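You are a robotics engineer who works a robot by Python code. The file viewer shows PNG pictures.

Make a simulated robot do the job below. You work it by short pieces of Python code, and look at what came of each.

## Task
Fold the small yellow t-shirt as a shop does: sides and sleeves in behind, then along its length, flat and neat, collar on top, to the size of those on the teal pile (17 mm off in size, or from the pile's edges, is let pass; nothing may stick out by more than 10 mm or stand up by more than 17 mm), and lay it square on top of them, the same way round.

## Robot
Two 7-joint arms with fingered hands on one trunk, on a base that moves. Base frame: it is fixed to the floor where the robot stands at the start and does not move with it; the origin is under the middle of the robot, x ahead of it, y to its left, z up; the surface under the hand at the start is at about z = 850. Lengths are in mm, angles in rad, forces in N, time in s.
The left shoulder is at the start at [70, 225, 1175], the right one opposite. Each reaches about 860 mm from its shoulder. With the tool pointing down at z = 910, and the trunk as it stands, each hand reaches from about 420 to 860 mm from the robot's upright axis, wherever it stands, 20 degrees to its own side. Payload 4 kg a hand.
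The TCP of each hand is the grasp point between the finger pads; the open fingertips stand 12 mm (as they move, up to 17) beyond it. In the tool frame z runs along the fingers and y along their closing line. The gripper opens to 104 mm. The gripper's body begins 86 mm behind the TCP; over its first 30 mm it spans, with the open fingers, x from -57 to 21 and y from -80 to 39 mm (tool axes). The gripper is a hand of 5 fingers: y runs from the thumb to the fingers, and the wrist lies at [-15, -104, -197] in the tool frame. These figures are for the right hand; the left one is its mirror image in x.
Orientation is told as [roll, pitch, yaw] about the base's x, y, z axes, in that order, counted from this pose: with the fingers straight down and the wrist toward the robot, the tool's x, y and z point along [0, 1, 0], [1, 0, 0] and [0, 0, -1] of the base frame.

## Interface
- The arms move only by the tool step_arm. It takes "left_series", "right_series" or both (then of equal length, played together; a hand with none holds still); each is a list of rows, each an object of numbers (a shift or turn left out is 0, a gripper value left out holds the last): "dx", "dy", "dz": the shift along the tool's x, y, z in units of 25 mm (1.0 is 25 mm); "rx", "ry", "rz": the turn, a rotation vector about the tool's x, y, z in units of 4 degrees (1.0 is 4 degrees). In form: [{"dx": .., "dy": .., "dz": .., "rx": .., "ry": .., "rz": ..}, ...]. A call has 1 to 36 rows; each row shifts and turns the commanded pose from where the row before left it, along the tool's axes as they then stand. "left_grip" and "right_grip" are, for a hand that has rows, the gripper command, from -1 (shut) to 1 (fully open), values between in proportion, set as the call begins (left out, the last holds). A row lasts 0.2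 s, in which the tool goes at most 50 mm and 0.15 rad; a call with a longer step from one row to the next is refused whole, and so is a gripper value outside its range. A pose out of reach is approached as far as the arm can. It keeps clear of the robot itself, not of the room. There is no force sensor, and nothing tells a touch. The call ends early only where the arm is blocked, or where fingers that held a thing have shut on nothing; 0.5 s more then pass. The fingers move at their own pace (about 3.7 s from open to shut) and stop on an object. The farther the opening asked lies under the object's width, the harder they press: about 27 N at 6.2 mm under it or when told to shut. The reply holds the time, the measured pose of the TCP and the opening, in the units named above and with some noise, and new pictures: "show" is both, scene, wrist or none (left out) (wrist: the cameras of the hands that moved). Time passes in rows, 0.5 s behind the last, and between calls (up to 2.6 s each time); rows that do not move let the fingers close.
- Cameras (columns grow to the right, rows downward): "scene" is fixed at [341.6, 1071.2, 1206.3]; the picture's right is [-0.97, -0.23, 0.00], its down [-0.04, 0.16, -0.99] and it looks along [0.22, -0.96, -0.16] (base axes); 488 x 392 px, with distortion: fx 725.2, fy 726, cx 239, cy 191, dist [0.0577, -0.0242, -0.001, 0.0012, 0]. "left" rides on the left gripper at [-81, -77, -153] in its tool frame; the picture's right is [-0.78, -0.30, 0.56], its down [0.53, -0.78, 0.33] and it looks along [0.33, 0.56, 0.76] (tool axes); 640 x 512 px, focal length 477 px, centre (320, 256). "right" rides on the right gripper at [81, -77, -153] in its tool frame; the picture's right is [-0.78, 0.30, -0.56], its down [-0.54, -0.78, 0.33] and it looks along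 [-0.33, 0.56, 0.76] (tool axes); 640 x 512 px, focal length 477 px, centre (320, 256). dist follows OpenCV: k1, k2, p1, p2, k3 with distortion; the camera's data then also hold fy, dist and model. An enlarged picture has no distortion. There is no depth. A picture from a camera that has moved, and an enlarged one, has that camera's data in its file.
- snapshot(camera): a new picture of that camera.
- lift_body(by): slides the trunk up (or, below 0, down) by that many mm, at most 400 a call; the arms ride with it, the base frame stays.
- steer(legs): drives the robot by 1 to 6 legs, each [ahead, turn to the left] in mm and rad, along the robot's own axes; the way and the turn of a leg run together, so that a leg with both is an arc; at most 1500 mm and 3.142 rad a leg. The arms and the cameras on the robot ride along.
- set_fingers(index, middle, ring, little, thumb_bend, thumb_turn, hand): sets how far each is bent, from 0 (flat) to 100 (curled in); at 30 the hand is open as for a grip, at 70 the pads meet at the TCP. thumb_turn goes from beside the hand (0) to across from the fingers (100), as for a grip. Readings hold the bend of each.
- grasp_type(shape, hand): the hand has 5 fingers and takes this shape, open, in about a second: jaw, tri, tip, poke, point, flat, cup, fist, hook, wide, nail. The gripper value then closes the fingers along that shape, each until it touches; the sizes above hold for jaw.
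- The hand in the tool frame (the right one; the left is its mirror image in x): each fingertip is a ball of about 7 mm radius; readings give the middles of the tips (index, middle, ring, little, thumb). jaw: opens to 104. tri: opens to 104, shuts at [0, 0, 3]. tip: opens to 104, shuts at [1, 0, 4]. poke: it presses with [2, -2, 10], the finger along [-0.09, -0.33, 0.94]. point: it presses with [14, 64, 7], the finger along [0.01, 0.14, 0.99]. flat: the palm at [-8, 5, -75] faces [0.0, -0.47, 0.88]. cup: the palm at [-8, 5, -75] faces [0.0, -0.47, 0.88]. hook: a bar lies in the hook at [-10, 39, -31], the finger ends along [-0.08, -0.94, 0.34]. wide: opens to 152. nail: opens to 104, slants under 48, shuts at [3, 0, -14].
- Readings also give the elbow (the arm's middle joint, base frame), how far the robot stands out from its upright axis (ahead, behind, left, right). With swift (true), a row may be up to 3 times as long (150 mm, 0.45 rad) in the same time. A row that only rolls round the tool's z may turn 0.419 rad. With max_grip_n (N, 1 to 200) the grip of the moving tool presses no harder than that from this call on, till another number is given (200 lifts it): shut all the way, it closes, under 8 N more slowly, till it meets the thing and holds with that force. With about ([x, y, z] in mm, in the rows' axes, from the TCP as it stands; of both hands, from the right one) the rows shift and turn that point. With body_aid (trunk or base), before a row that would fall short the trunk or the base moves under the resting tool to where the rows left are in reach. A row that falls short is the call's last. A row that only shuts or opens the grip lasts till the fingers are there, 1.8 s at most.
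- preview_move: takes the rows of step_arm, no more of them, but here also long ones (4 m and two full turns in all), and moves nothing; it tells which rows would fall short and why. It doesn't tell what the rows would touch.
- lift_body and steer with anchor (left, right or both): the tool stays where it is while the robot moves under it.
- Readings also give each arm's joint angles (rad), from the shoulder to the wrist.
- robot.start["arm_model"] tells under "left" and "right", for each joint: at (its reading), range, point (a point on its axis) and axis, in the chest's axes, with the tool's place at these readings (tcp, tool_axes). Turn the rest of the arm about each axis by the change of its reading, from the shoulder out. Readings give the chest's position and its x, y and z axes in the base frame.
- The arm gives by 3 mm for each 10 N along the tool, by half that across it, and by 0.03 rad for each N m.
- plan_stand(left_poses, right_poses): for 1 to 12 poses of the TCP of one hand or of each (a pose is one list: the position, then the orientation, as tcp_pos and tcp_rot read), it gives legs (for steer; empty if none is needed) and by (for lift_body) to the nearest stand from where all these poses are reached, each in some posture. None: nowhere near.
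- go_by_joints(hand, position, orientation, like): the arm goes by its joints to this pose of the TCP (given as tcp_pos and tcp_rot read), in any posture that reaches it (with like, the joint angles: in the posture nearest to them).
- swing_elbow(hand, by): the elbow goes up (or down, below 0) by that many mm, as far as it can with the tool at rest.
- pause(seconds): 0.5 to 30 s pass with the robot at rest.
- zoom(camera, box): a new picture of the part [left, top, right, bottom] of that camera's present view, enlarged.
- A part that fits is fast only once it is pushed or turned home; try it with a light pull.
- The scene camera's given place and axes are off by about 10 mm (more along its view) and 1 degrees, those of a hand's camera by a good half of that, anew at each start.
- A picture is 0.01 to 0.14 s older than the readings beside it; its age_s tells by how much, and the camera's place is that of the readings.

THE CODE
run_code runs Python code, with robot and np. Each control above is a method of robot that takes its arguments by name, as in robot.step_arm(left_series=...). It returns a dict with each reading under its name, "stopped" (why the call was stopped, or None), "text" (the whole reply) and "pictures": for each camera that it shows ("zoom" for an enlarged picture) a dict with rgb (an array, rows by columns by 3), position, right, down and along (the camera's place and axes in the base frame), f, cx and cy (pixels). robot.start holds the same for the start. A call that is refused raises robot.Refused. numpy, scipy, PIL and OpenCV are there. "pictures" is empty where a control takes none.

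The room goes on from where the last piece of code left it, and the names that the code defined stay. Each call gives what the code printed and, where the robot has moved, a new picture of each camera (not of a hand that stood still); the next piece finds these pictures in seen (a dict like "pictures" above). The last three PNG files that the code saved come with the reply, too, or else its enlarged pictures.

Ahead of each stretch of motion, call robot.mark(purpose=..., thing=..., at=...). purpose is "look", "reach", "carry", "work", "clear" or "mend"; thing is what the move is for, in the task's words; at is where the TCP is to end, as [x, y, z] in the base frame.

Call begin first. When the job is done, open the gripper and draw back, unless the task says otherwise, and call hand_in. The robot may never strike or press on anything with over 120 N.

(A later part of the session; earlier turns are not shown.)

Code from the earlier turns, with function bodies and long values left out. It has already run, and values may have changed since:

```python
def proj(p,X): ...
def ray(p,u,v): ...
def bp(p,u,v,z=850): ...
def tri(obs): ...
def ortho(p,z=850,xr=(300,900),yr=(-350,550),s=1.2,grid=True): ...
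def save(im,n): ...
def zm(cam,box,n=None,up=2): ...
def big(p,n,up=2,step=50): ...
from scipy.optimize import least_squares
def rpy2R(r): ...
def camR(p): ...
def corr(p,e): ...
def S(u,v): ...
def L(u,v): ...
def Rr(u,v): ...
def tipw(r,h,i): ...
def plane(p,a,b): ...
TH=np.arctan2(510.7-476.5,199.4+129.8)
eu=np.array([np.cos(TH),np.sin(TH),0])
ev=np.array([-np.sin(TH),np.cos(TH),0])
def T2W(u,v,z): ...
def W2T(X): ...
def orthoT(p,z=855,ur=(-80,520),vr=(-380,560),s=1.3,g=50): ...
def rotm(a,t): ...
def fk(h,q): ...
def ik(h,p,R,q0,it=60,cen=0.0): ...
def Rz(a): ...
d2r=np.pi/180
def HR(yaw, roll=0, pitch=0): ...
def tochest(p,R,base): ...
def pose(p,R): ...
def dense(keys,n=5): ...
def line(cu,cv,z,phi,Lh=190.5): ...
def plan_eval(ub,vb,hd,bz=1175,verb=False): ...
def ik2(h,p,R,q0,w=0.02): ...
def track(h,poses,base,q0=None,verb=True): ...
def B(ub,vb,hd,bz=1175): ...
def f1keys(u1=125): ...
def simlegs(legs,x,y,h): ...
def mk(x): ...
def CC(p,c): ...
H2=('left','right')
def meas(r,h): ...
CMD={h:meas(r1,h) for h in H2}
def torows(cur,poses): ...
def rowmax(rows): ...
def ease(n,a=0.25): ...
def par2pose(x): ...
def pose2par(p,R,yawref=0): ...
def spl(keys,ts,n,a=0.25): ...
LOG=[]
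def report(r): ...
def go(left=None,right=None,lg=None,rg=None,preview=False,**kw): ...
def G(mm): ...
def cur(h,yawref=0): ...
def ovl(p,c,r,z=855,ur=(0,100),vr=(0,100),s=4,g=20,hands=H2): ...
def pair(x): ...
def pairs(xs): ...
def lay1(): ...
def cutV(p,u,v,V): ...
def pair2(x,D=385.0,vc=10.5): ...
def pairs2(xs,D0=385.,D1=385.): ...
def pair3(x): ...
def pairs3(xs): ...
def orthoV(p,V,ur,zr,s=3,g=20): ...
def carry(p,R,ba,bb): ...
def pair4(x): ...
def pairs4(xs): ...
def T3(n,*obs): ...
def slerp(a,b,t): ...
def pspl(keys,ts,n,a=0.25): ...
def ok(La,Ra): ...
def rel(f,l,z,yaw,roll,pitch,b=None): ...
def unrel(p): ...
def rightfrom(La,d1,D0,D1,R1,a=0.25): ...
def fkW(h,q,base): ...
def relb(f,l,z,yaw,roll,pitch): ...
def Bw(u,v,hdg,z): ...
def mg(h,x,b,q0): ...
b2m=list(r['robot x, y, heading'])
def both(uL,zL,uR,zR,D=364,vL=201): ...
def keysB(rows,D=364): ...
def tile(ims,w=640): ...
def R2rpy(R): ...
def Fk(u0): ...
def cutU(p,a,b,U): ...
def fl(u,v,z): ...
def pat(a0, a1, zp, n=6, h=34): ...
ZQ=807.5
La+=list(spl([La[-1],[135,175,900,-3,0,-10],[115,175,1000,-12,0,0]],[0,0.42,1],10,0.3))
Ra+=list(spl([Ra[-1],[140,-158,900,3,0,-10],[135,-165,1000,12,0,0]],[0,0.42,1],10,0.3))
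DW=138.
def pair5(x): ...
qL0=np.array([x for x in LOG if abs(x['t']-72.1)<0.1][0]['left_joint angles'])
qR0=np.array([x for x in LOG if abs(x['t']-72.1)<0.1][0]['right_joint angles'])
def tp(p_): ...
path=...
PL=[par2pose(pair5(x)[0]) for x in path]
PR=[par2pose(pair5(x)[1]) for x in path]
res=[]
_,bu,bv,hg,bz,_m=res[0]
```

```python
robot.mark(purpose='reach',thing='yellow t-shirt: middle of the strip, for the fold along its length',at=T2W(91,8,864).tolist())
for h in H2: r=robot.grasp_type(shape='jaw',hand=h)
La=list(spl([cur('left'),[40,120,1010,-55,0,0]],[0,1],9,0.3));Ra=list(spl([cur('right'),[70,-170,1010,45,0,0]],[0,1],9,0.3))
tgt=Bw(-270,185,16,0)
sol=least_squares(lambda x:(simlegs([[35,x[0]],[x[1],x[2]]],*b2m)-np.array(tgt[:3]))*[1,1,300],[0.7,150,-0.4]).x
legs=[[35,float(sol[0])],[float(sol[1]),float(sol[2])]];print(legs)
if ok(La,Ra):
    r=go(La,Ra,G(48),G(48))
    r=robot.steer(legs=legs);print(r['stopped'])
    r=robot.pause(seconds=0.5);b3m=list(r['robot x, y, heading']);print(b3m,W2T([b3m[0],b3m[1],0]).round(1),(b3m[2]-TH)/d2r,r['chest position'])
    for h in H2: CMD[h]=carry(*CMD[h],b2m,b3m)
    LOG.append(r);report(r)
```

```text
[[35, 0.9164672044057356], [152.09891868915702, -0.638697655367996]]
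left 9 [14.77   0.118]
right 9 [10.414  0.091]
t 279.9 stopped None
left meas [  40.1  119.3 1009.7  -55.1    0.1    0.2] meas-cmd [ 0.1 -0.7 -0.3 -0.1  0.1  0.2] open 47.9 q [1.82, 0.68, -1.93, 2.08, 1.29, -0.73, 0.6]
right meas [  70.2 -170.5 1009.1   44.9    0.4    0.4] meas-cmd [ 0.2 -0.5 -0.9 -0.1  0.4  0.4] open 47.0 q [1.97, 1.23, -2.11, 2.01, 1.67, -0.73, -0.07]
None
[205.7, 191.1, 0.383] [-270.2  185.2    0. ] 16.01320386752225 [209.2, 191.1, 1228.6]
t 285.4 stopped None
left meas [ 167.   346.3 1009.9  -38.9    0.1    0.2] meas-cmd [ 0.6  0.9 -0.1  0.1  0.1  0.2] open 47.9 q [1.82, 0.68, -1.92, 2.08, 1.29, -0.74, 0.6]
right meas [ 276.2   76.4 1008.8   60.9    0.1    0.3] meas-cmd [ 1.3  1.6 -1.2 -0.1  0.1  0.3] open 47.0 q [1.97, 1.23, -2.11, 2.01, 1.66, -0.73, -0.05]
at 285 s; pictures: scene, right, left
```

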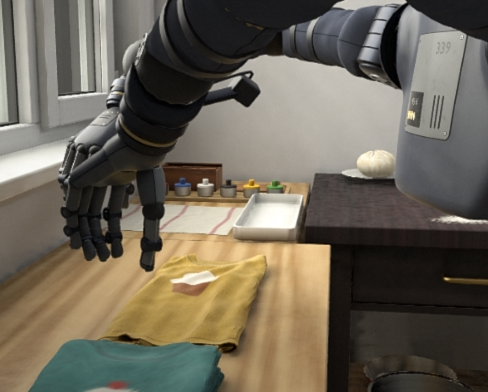

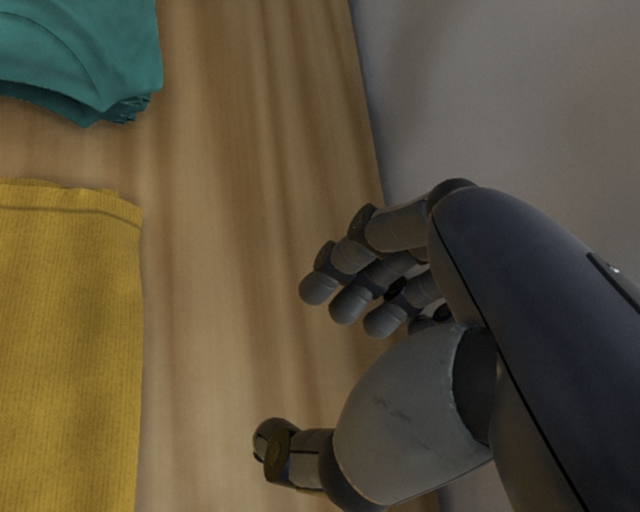

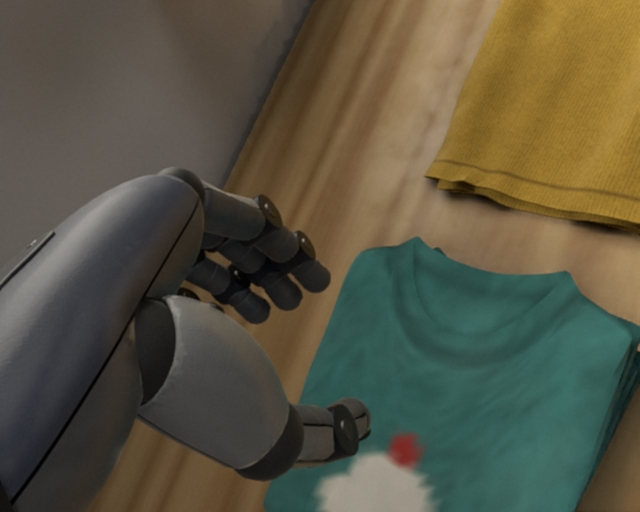

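```python
CMD['left']=(CMD['left'][0]+0.6*eu+0.9*ev,CMD['left'][1]);CMD['right']=(CMD['right'][0]+1.3*eu+1.6*ev,CMD['right'][1])
S1={k:v for k,v in seen.items()}
a=orthoT(CC(S1['left'],'left'),z=884,ur=(40,290),vr=(60,460),s=2.2,g=20);b=orthoT(CC(S1['left'],'left'),z=858,ur=(40,290),vr=(60,460),s=2.2,g=20);c=orthoT(CC(S1['right'],'right'),z=858,ur=(40,290),vr=(0,400),s=2.2,g=20)
save(np.vstack([a,b,c]),'a.png')
g0=pair5([159.5,8,864,0,0,0])
La=list(spl([cur('left',-40),g0[0]+[8,40,95,6,0,0],g0[0]+[0,0,6,0,0,0]],[0,0.72,1],18,0.25));Ra=list(spl([cur('right',60),g0[1]+[12,0,85,-4,0,0],g0[1]+[0,0,6,0,0,0]],[0,0.62,1],18,0.25))
ext=[pair5(x) for x in spl(path,[0,1,2,3,4,4.4],18,0.1)]
print(ok(La,Ra))
print(robot.preview_move(left_series=torows(CMD['left'],[par2pose(x) for x in La+[e[0] for e in ext]]),right_series=torows(CMD['right'],[par2pose(x) for x in Ra+[e[1] for e in ext]]))['text'])
```

```text
left 18 [39.85   0.102]
right 18 [16.462  0.065]
True
every row is in reach
left fingertips at the last pose, as now bent (base frame): [[537.0, 490.0, 945.0], [553.0, 492.0, 945.0], [569.0, 494.0, 949.0], [585.0, 498.0, 961.0], [536.0, 551.0, 929.0]]
right fingertips at the last pose, as now bent (base frame): [[669.0, 563.0, 925.0], [685.0, 565.0, 925.0], [702.0, 569.0, 929.0], [716.0, 576.0, 940.0], [681.0, 505.0, 944.0]]
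at 285 s; pictures: scene, a.png
```

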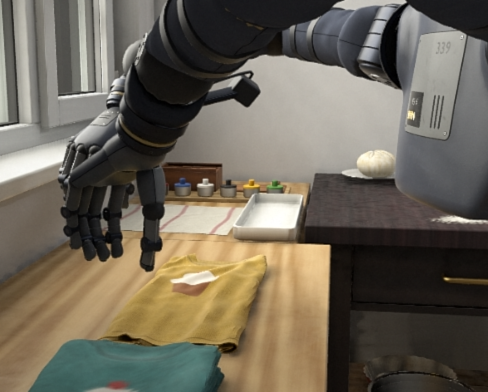

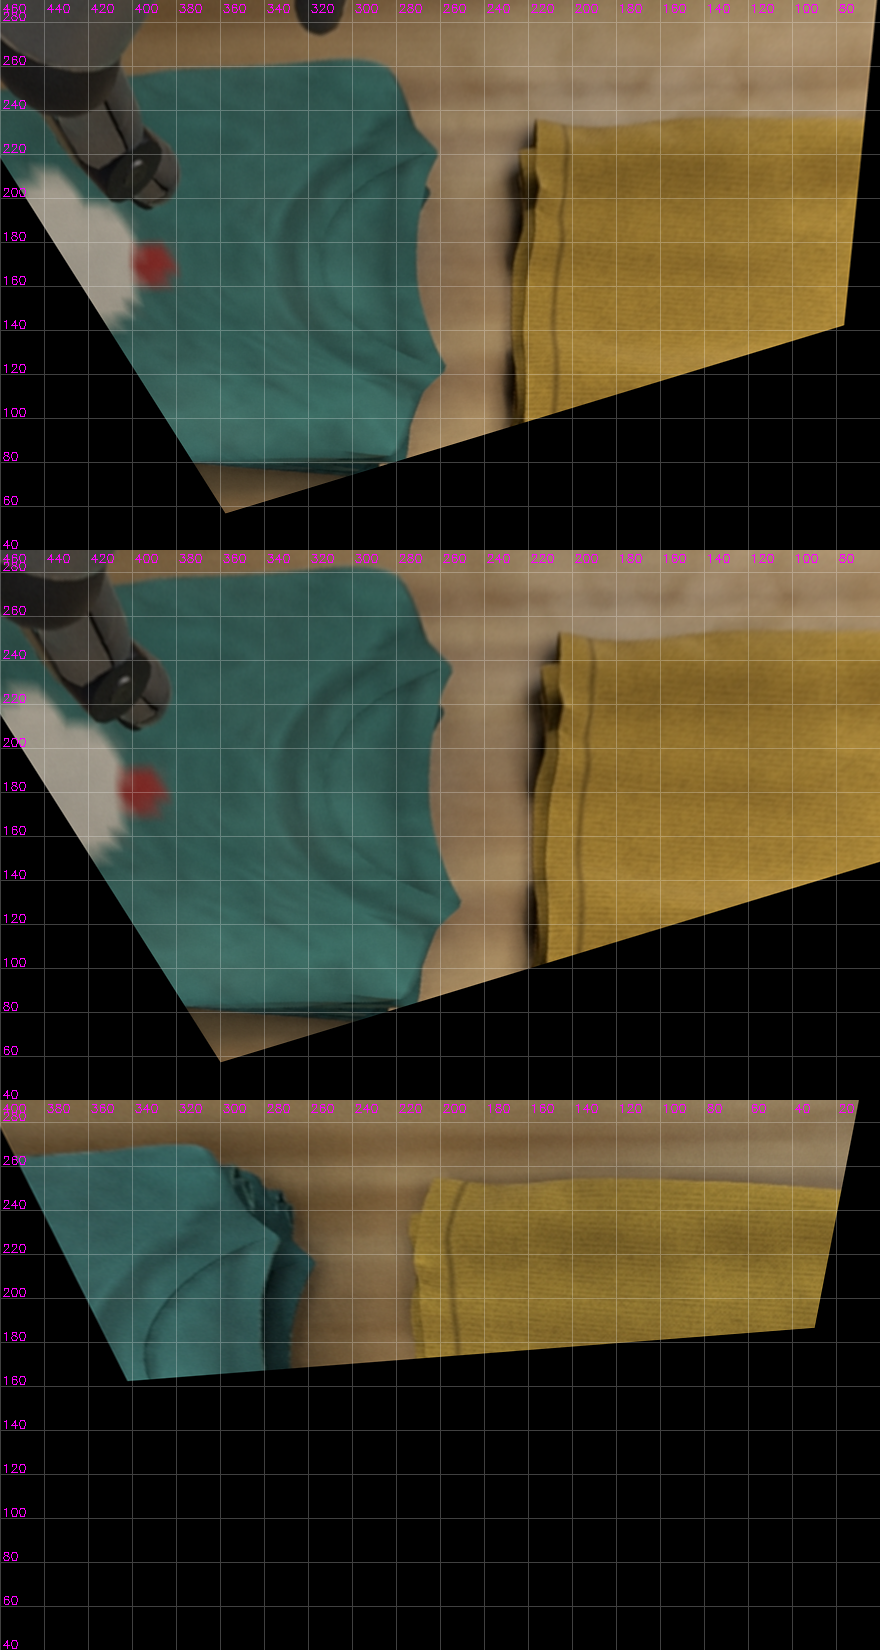

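```python
T3('teal cherry',(CC(S1['left'],'left'),405*2,450*2),(CC(S1['scene'],'scene'),118*2,385*2))
T3('teal far tip',(CC(S1['left'],'left'),418*2,238*2),(CC(S1['right'],'right'),101*2,111*2))
T3('hem far corner',(CC(S1['left'],'left'),426*2,176*2),(CC(S1['right'],'right'),143*2,210*2))
robot.mark(purpose='reach',thing='yellow t-shirt: middle of the strip, for the fold along its length',at=T2W(91,8,864).tolist())
r=go(La,Ra)
pl=robot.snapshot(camera='left')['pictures']['left'];pr=robot.snapshot(camera='right')['pictures']['right']
a=ovl(pl,'left',r,z=860,ur=(40,280),vr=(-110,130),s=2.8,g=20);b=ovl(pr,'right',r,z=860,ur=(40,280),vr=(-110,130),s=2.8,g=20)
save(np.hstack([a,b]),'a.png')
for h in H2: print(h,[W2T(tipw(r,h,i)).round(1).tolist() for i in range(5)])
```

```text
teal cherry [167.6 389.5 887.6] [[0.5, 0.2], [-0.3, -0.2]]
teal far tip [223.6 260.4 876.9] [[0.4, -0.0], [0.4, -0.1]]
hem far corner [255.1 203.9 853.3] [[-1.4, -0.0], [-1.5, 0.6]]
t 289.3 stopped None
left meas [ 90.4   8.2 869.1 -89.6  -0.3   0.1] meas-cmd [-0.1  0.2 -0.9  0.4 -0.3  0.1] open 47.9 q [1.09, -0.21, -1.63, 1.44, 1.23, -0.92, -0.22]
right meas [227.2   7.6 869.4  89.8   0.2   0.1] meas-cmd [-1.3 -0.4 -0.6 -0.2  0.2  0.1] open 47.0 q [1.61, 1.3, -2.15, 1.83, 2.13, -0.66, -1.2]
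left [[84.1, -21.7, 865.3], [101.5, -22.4, 864.8], [117.2, -23.1, 868.2], [134.2, -24.5, 880.7], [90.9, 40.4, 866.1]]
right [[220.4, 38.3, 864.7], [237.4, 39.0, 865.0], [254.8, 39.9, 868.5], [269.0, 42.0, 881.2], [228.0, -23.2, 866.0]]
at 289 s; pictures: scene, right, left, a.png
```

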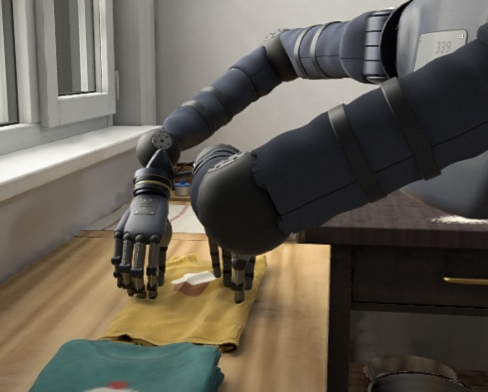

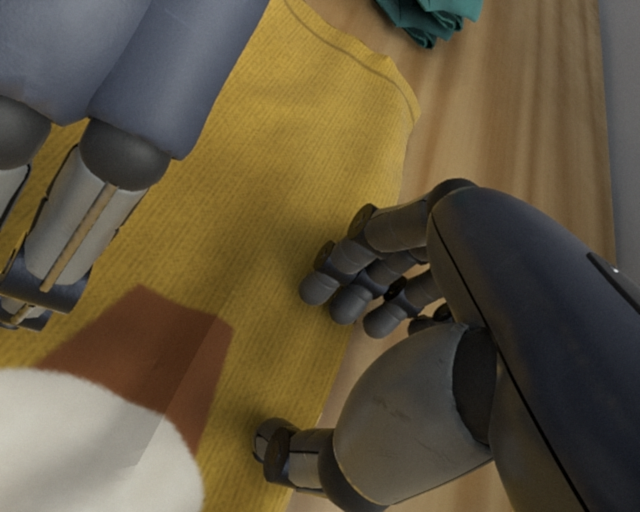

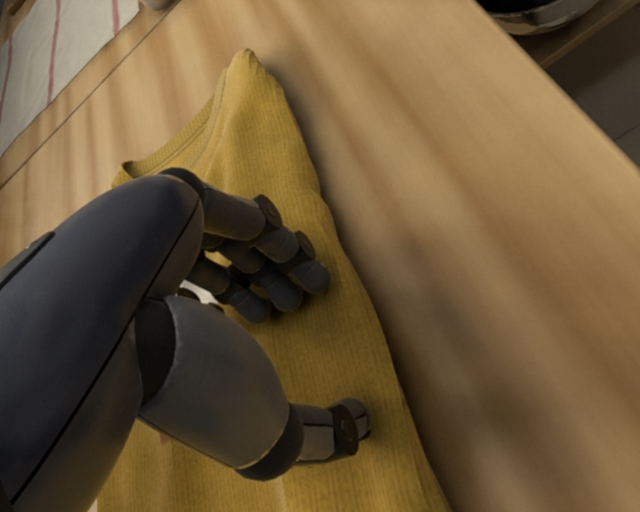

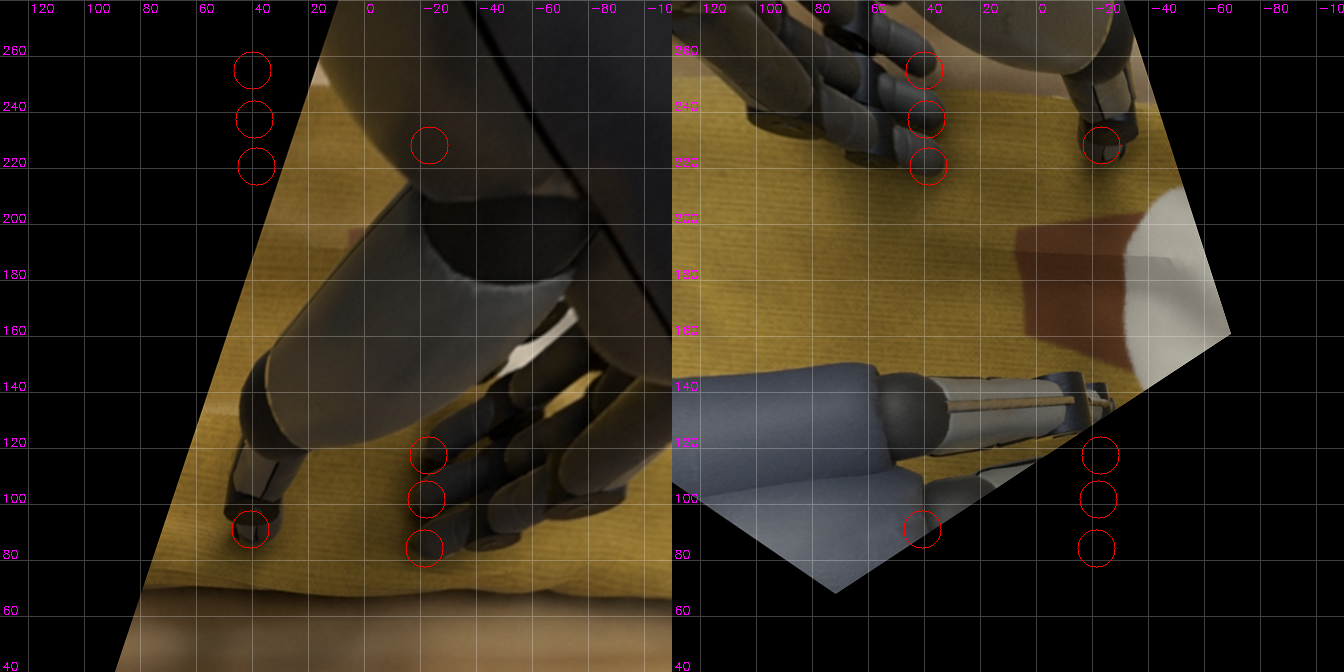

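```python
g0=pair5([159.5,7.5,863.8,0,0,0]);g0[1][0]+=0.5
r=go([g0[0]+[0,0,2,0,0,0],g0[0]],[g0[1]+[0,0,2,0,0,0],g0[1]])
r=go([g0[0]]*10,[g0[1]]*10,-1,-1)
za=zm('left',[220,200,440,470],None);zb=zm('right',[170,230,400,490],None);zc=zm('scene',[90,240,290,385],'c.png')
save(np.hstack([za['rgb'],zb['rgb']]),'a.png');print(r['left_fingertips'],r['right_fingertips'])
```

```text
t 290.3 stopped None
left meas [ 90.6   7.6 864.9 -89.6  -0.3  -0.1] meas-cmd [ 0.1  0.1  1.1  0.4 -0.3 -0.1] open 47.9 q [1.03, -0.21, -1.59, 1.43, 1.19, -0.96, -0.25]
right meas [228.1   7.9 865.8  89.7   0.1   0. ] meas-cmd [-0.9  0.4  2.  -0.3  0.1  0. ] open 47.3 q [1.6, 1.3, -2.15, 1.82, 2.14, -0.65, -1.21]
t 294.9 stopped None
left meas [ 90.6   7.6 865.9 -89.6  -0.2   0. ] meas-cmd [ 0.1  0.1  2.1  0.4 -0.2  0. ] open 0.0 q [1.03, -0.21, -1.59, 1.43, 1.19, -0.96, -0.25]
right meas [229.2   8.1 866.4  89.6   0.    0. ] meas-cmd [ 0.2  0.6  2.6 -0.4  0.   0. ] open 0.0 q [1.6, 1.3, -2.15, 1.82, 2.14, -0.65, -1.21]
[[-6.0, 2.7, 3.7], [10.8, 4.9, 4.1], [28.2, 0.9, 0.8], [43.1, 1.9, -11.8], [0.0, -13.5, 4.2]] [[7.4, 4.5, 3.7], [-8.4, 4.3, 4.3], [-27.7, -0.1, 0.7], [-42.9, 1.0, -12.0], [2.0, -12.1, 2.8]]
at 295 s; pictures: scene, right, left, c.png, a.png
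```

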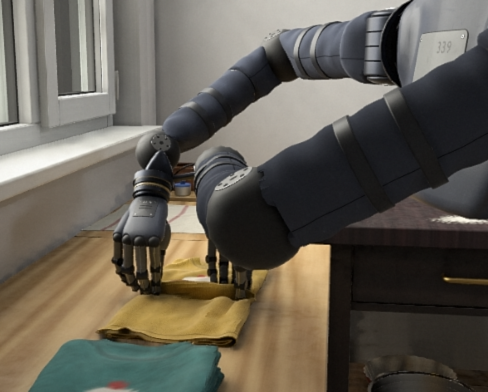

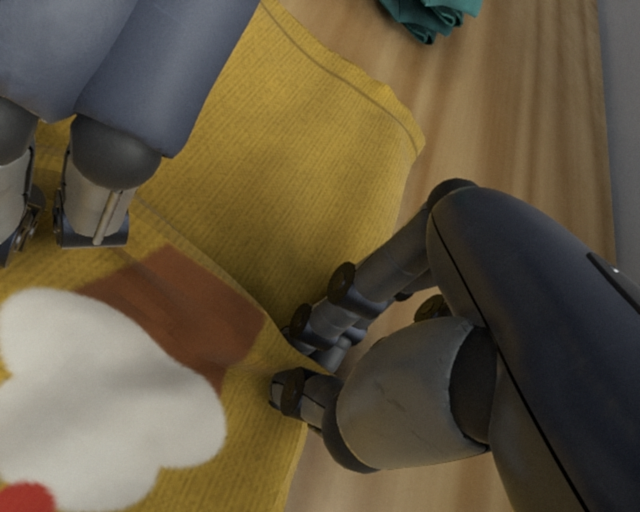

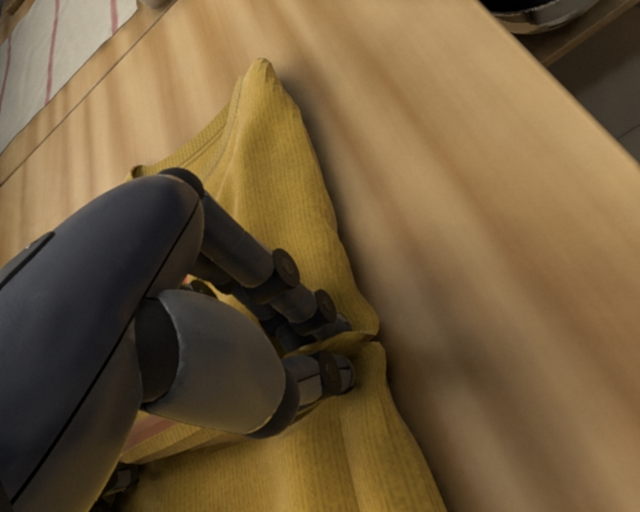

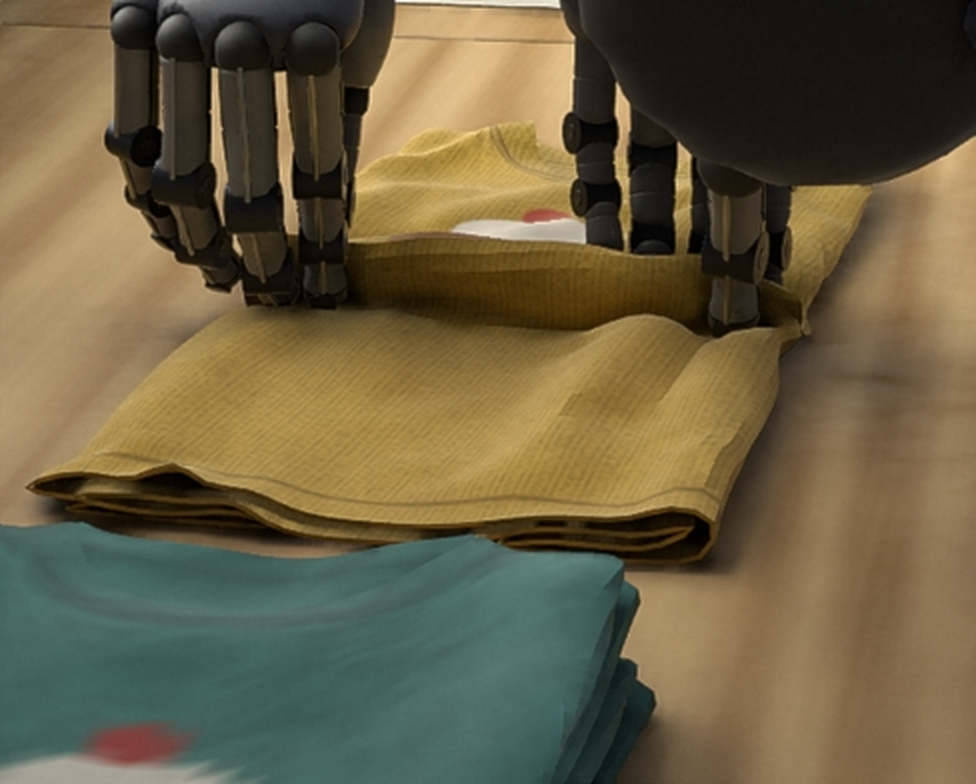

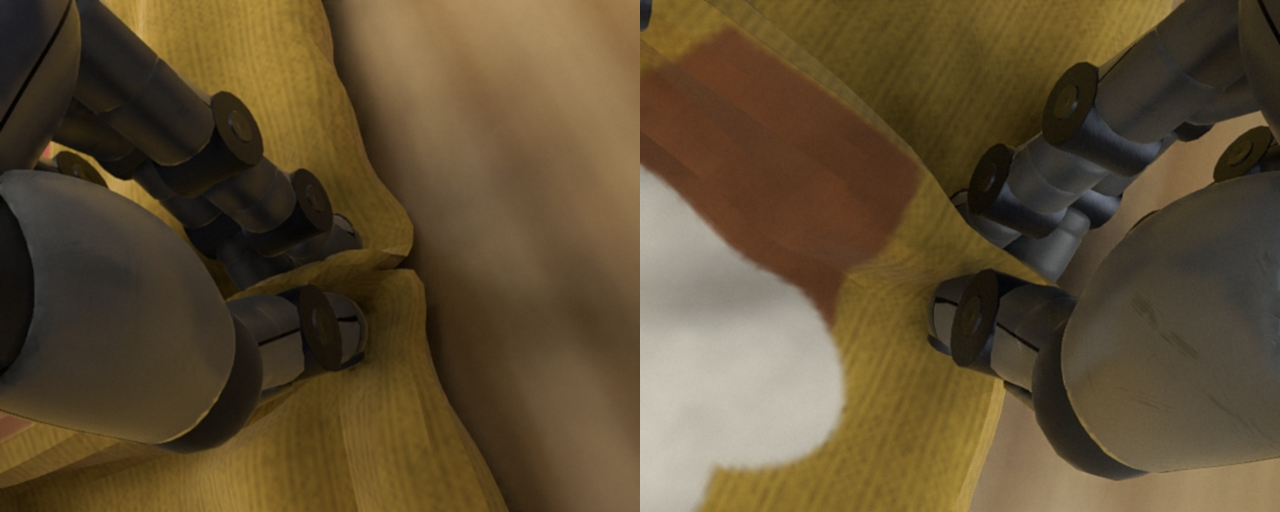

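```python
def pair6(x):
    cu,cv,z,pit,dv,dz,D=x;out=[]
    for sg,yaw in((-1,-90),(1,90)):
        R=HR(yaw,0,sg*pit);c=T2W(cu+sg*D/2,cv+sg*dv/2,z+sg*dz/2)
        out.append(np.r_[W2T(c-R@np.array([0,-4.3,0])),yaw,0,sg*pit])
    return out
def run6(keys,ts,n,a=0.22):
    PP=[pair6(x) for x in spl(keys,ts,n,a)];La=[a_ for a_,b_ in PP];Ra=[b_ for a_,b_ in PP]
    if ok(La,Ra): return go(La,Ra)
t0=np.array([159.75,7.5,863.8,0,-8.6,0,138.5]);print(np.round(pair6(t0),1),cur('left',-90),cur('right',90))
t1=np.array([161,20,892,4,-5,0,139]);t2=np.array([164,58,917,10,-1,0,139.5]);t3=np.array([168,135,925,16,0,0,139.5])
robot.mark(purpose='work',thing='yellow t-shirt: fold along its length and draw it onto the teal pile',at=T2W(98,456,908).tolist())
r=run6([t0,t1,t2,t3],[0,0.22,0.52,1],16)
zc=zm('scene',[60,220,300,392],'c.png')
```

```text
[[ 90.5   7.5 863.8 -90.    0.   -0. ]
 [229.    7.5 863.8  90.    0.    0. ]] [ 90.5   7.5 863.8 -90.    0.    0. ] [229.    7.5 863.8  90.    0.    0. ]
left 16 [13.385  0.029]
right 16 [13.478  0.029]
t 298.5 stopped None
left meas [ 98.9 130.5 925.7 -89.8  -0.1 -15.7] meas-cmd [ 0.7 -0.4 -0.5  0.2 -0.1  0.3] open 0.0 q [1.02, 0.28, -1.42, 1.83, 1.45, -0.84, -0.5]
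right meas [237.5 138.8 922.8  89.8   0.3  16. ] meas-cmd [-0.2 -0.3 -1.  -0.2  0.3 -0. ] open 0.0 q [1.78, 0.84, -2.11, 1.87, 1.74, -0.82, -0.38]
at 299 s; pictures: scene, right, left, c.png
```

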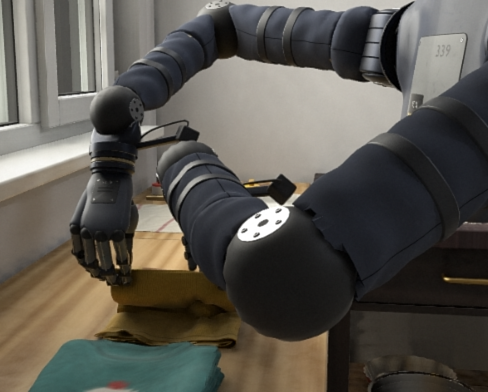

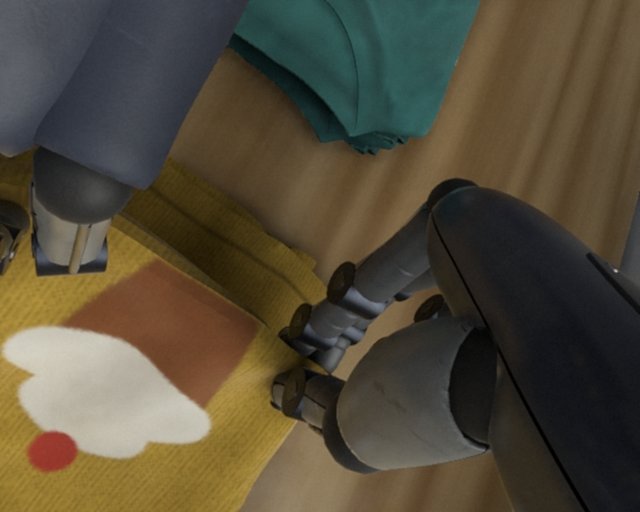

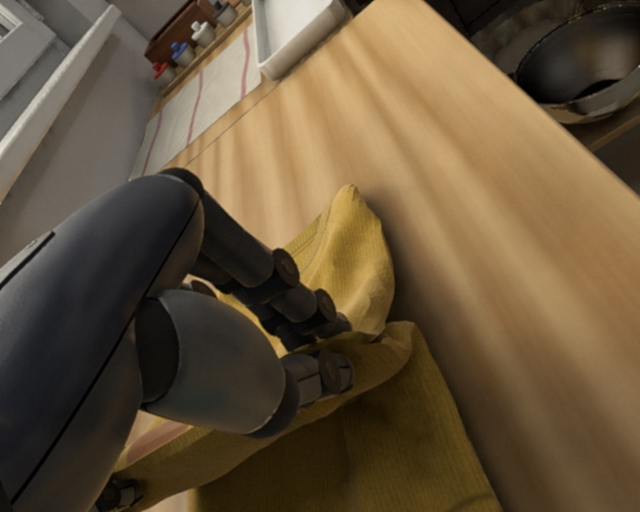

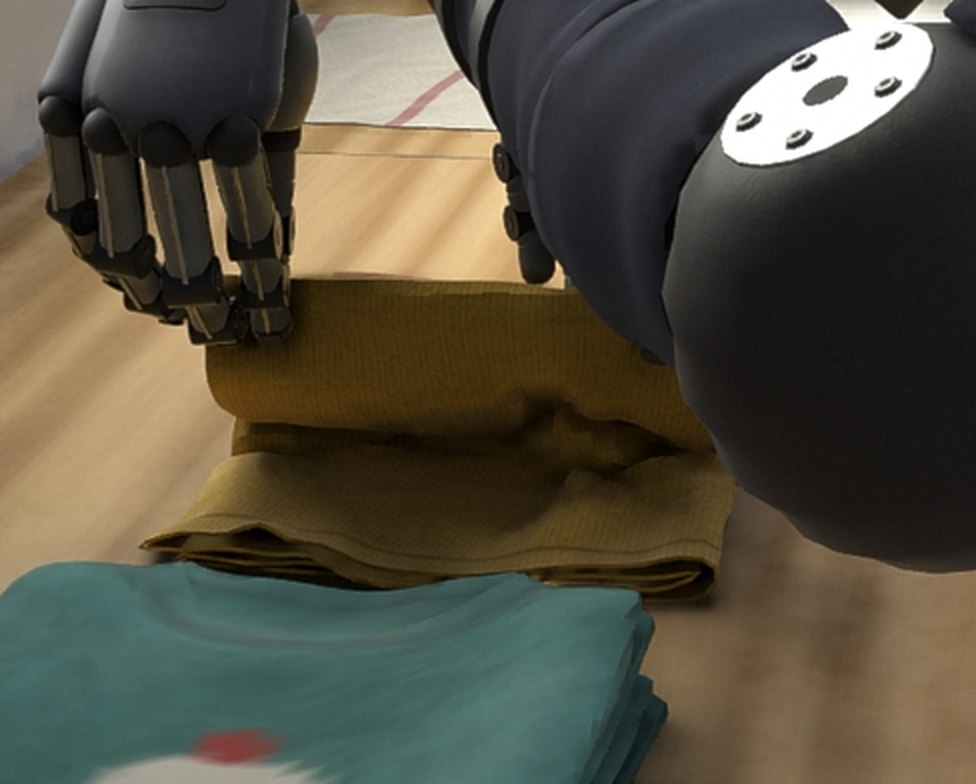

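```python
t4=np.array([169,215,931,20,0,0,139.5]);t5=np.array([169,310,944,24,0,0,139.5])
r=run6([t3,t4,t5],[0,0.46,1],16)
zc=zm('scene',[40,220,280,392],'c.png')
```

```text
left 16 [14.207  0.012]
right 16 [14.163  0.012]
t 304.8 stopped None
left meas [ 98.7 306.2 945.1 -89.8  -0.1 -23.6] meas-cmd [-0.6  0.2 -0.6  0.2 -0.1  0.4] open 0.0 q [0.88, 0.74, -1.16, 1.89, 1.96, -0.98, -1.08]
right meas [238.7 313.6 940.5  90.   -0.   23.9] meas-cmd [-0.1 -0.3 -1.8 -0.   0.  -0.1] open 0.0 q [1.74, 0.25, -2.02, 1.46, 1.83, -0.97, -0.18]
at 305 s; pictures: scene, right, left, c.png
```

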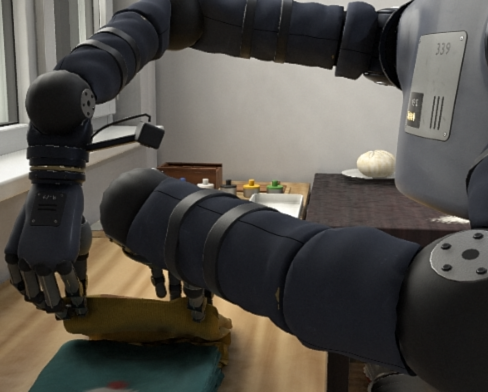

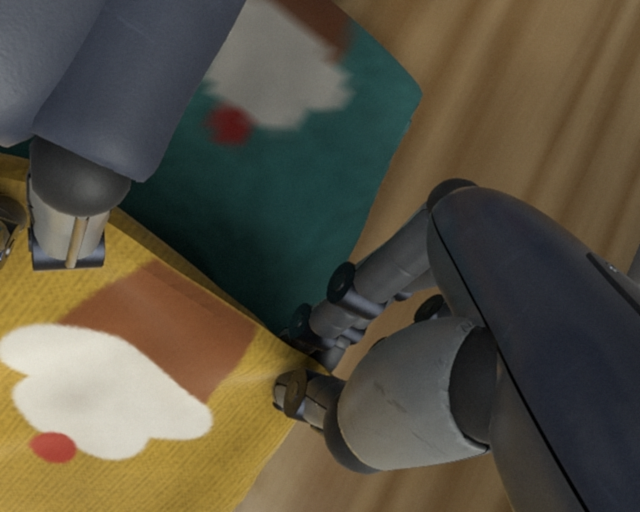

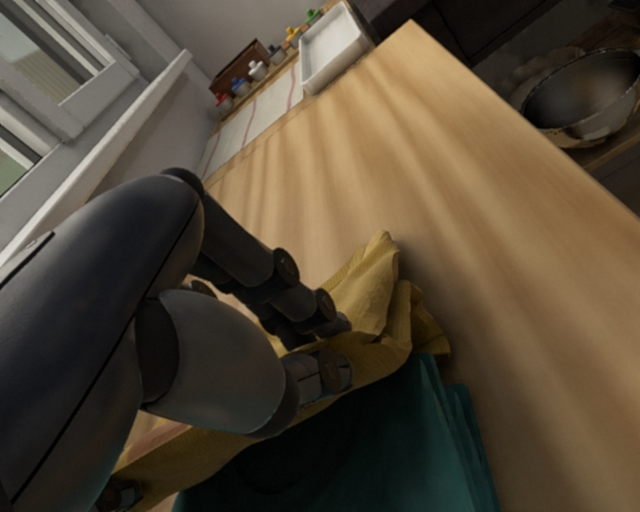

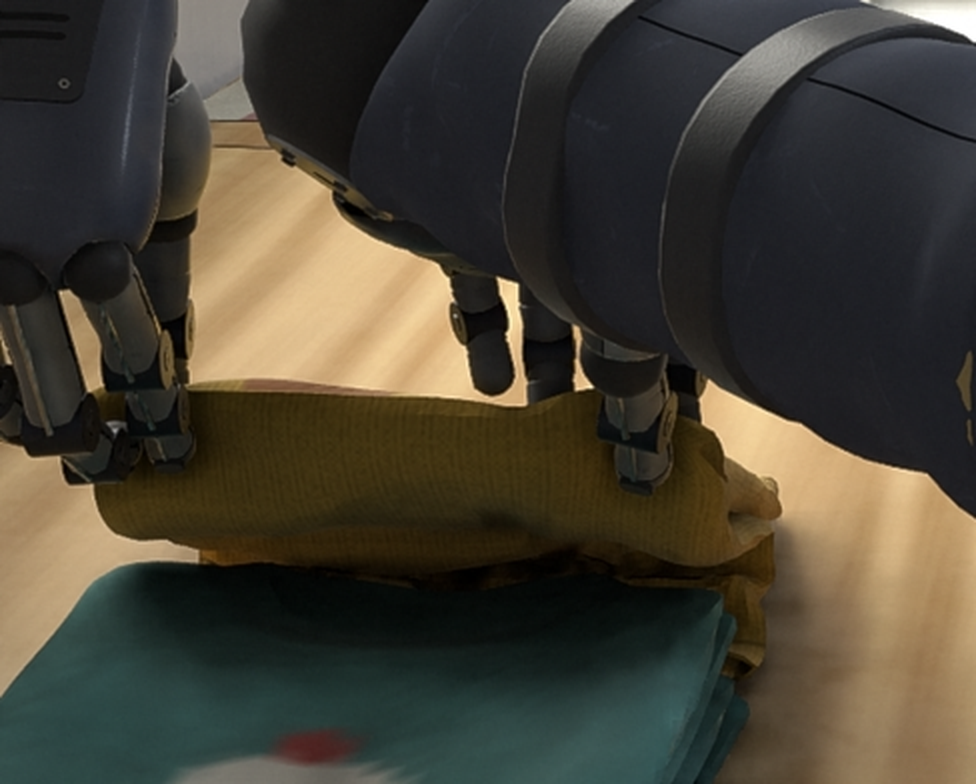

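```python
za=zm('left',[320,215,490,400],'a.png');zb=zm('scene',[185,305,255,385],'b.png')
pr=CC(robot.snapshot(camera='right')['pictures']['right'],'right');pl=CC(za,'left')
save(orthoT(pr,z=884,ur=(100,290),vr=(300,500),s=4,g=20),'c.png')
print('hem near',W2T(bp(CC(zc,'scene'),745/2,678/2,851)).round())
```

```text
hem near [ 81. 253. 851.]
at 305 s; pictures: a.png, b.png, c.png
```

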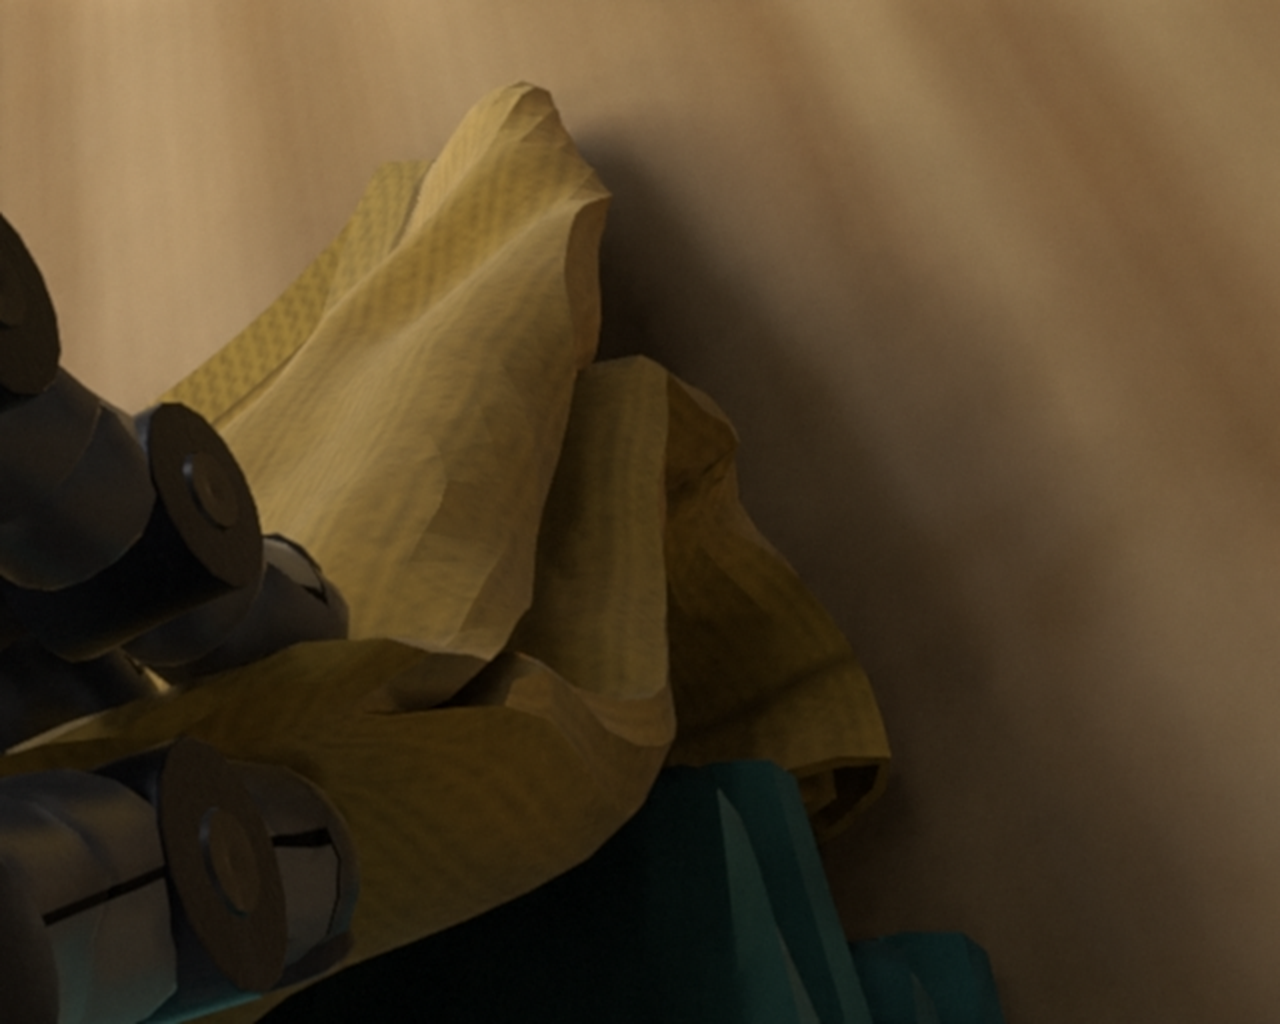

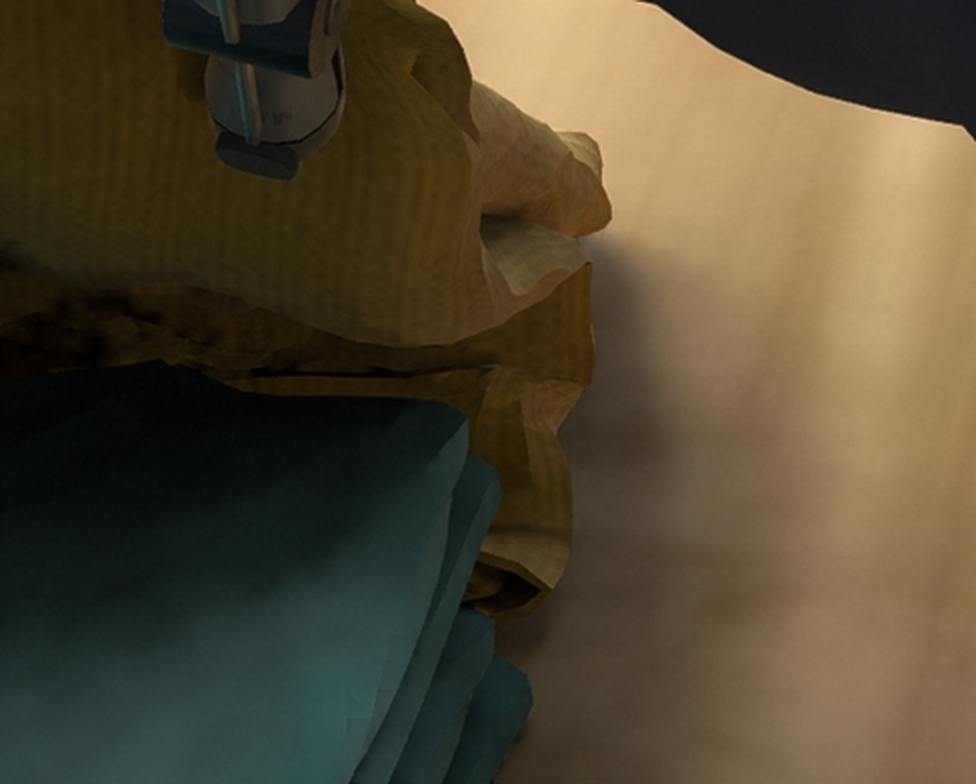

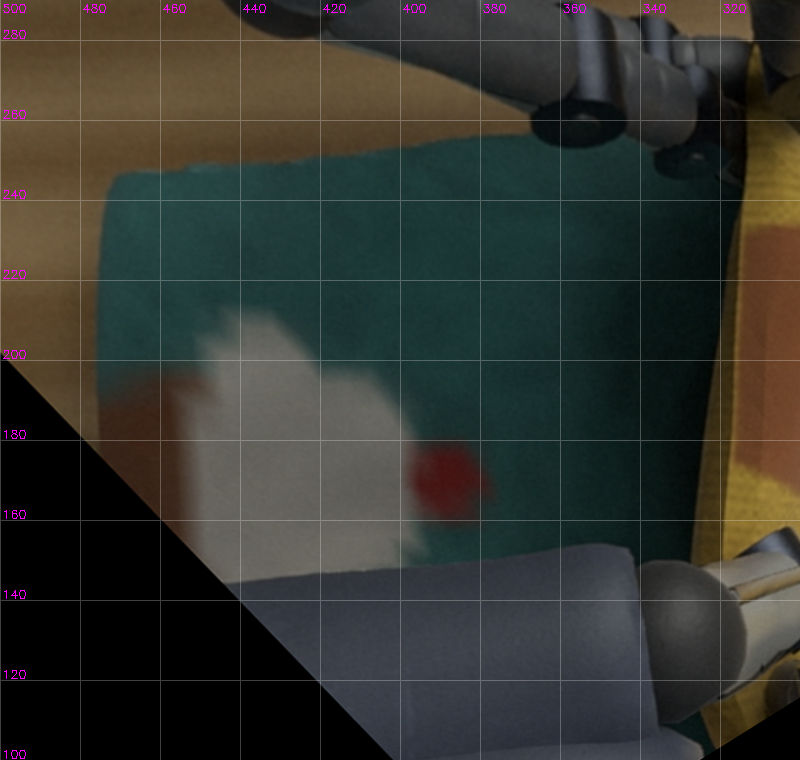

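```python
t6=np.array([168.5,365,956,25,0,0,139.5]);t7=np.array([168,420,962,25,0,0,139.5])
r=run6([t5,t6,t7],[0,0.5,1],12)
za=zm('left',[300,180,500,440],'a.png');zc=zm('scene',[20,240,260,392],'c.png')
```

```text
left 12 [11.999  0.005]
right 12 [11.976  0.005]
t 308.4 stopped None
left meas [ 97.4 416.3 963.8 -89.9   0.1 -24.5] meas-cmd [-0.8  0.2 -0.   0.1  0.1  0.5] open 0.0 q [0.86, 0.94, -1.03, 1.79, 2.19, -1.19, -1.32]
right meas [238.2 424.3 958.2  90.2   0.4  25.4] meas-cmd [ 0.5  0.4 -2.   0.2  0.4  0.4] open 0.0 q [1.64, -0.08, -1.87, 1.0, 1.85, -1.16, -0.26]
at 309 s; pictures: scene, right, left, a.png, c.png
```

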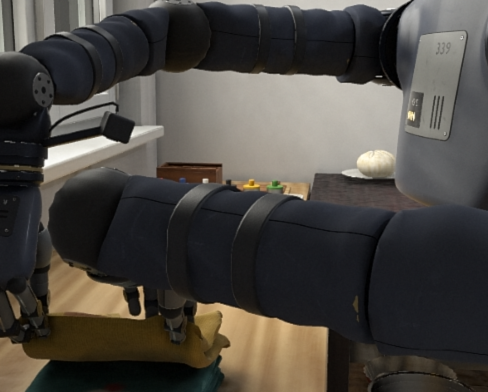

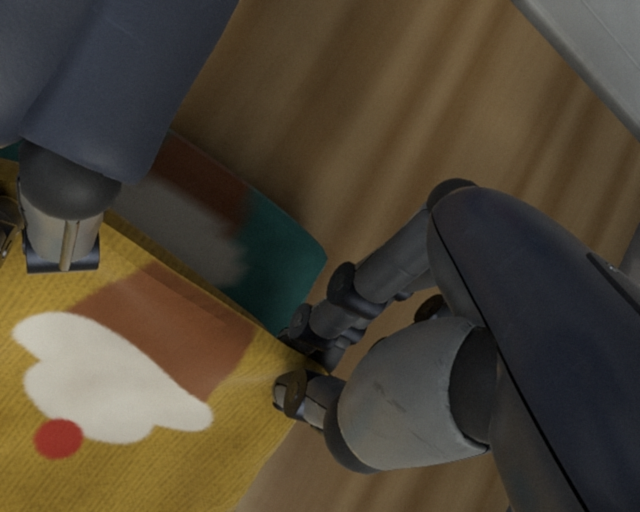

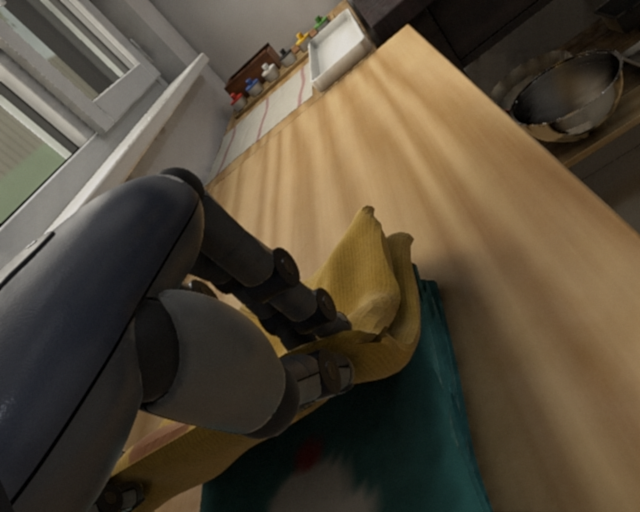

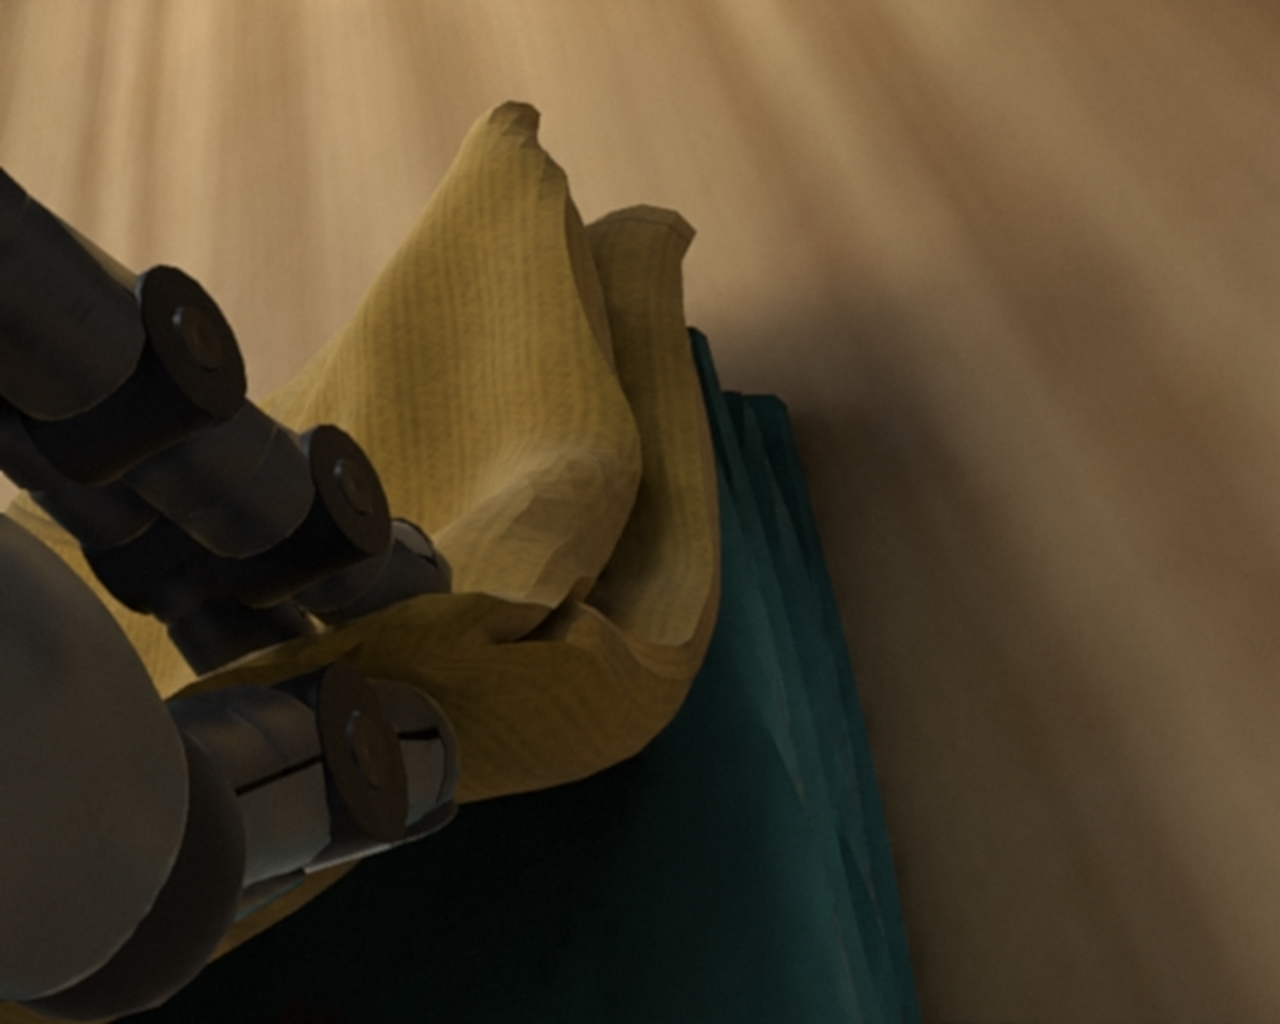

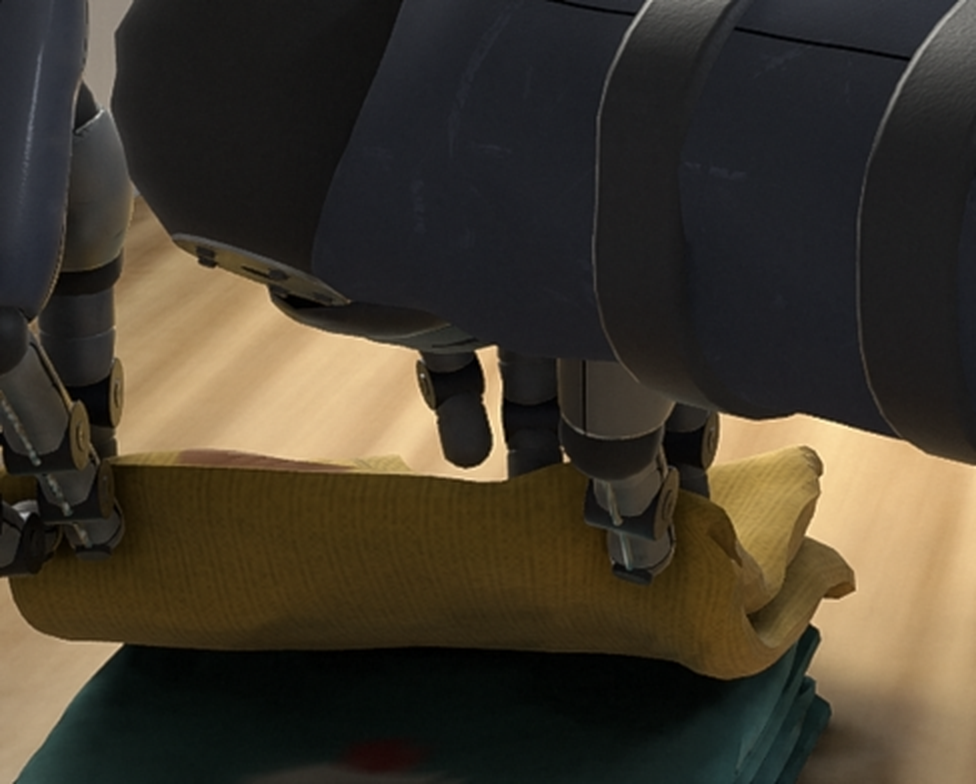

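```python
A_=CC(za,'left');C_=CC(zc,'scene')
T3('hem corner',(A_,695,234),(C_,855,583));T3('near shoulder',(A_,522,103),(C_,808,448));T3('pile top corner',(A_,700,328),(C_,815,626));T3('pile low corner',(A_,785,400),(C_,830,712))
T3('crest near',(A_,540,620),(C_,728,520))
pr=CC(robot.snapshot(camera='right')['pictures']['right'],'right')
print('pile far fold corner',W2T(bp(pr,327,258,882)).round(1))
```

```text
hem corner [ 67.5 283.6 893.1] [[-1.2, 0.5], [0.8, 0.1]]
near shoulder [ 82.  262.3 923.3] [[-7.0, 2.1], [4.2, 1.7]]
pile top corner [ 76.  295.7 884.7] [[-3.9, 1.7], [2.5, 0.6]]
pile low corner [ 73.2 291.5 858.1] [[-1.7, 0.8], [1.2, 0.2]]
crest near [ 74.4 430.7 965.3] [[-10.2, 1.3], [3.6, 2.1]]
pile far fold corner [252.  474.2 882. ]
at 309 s; pictures: none, as the robot has not moved
```

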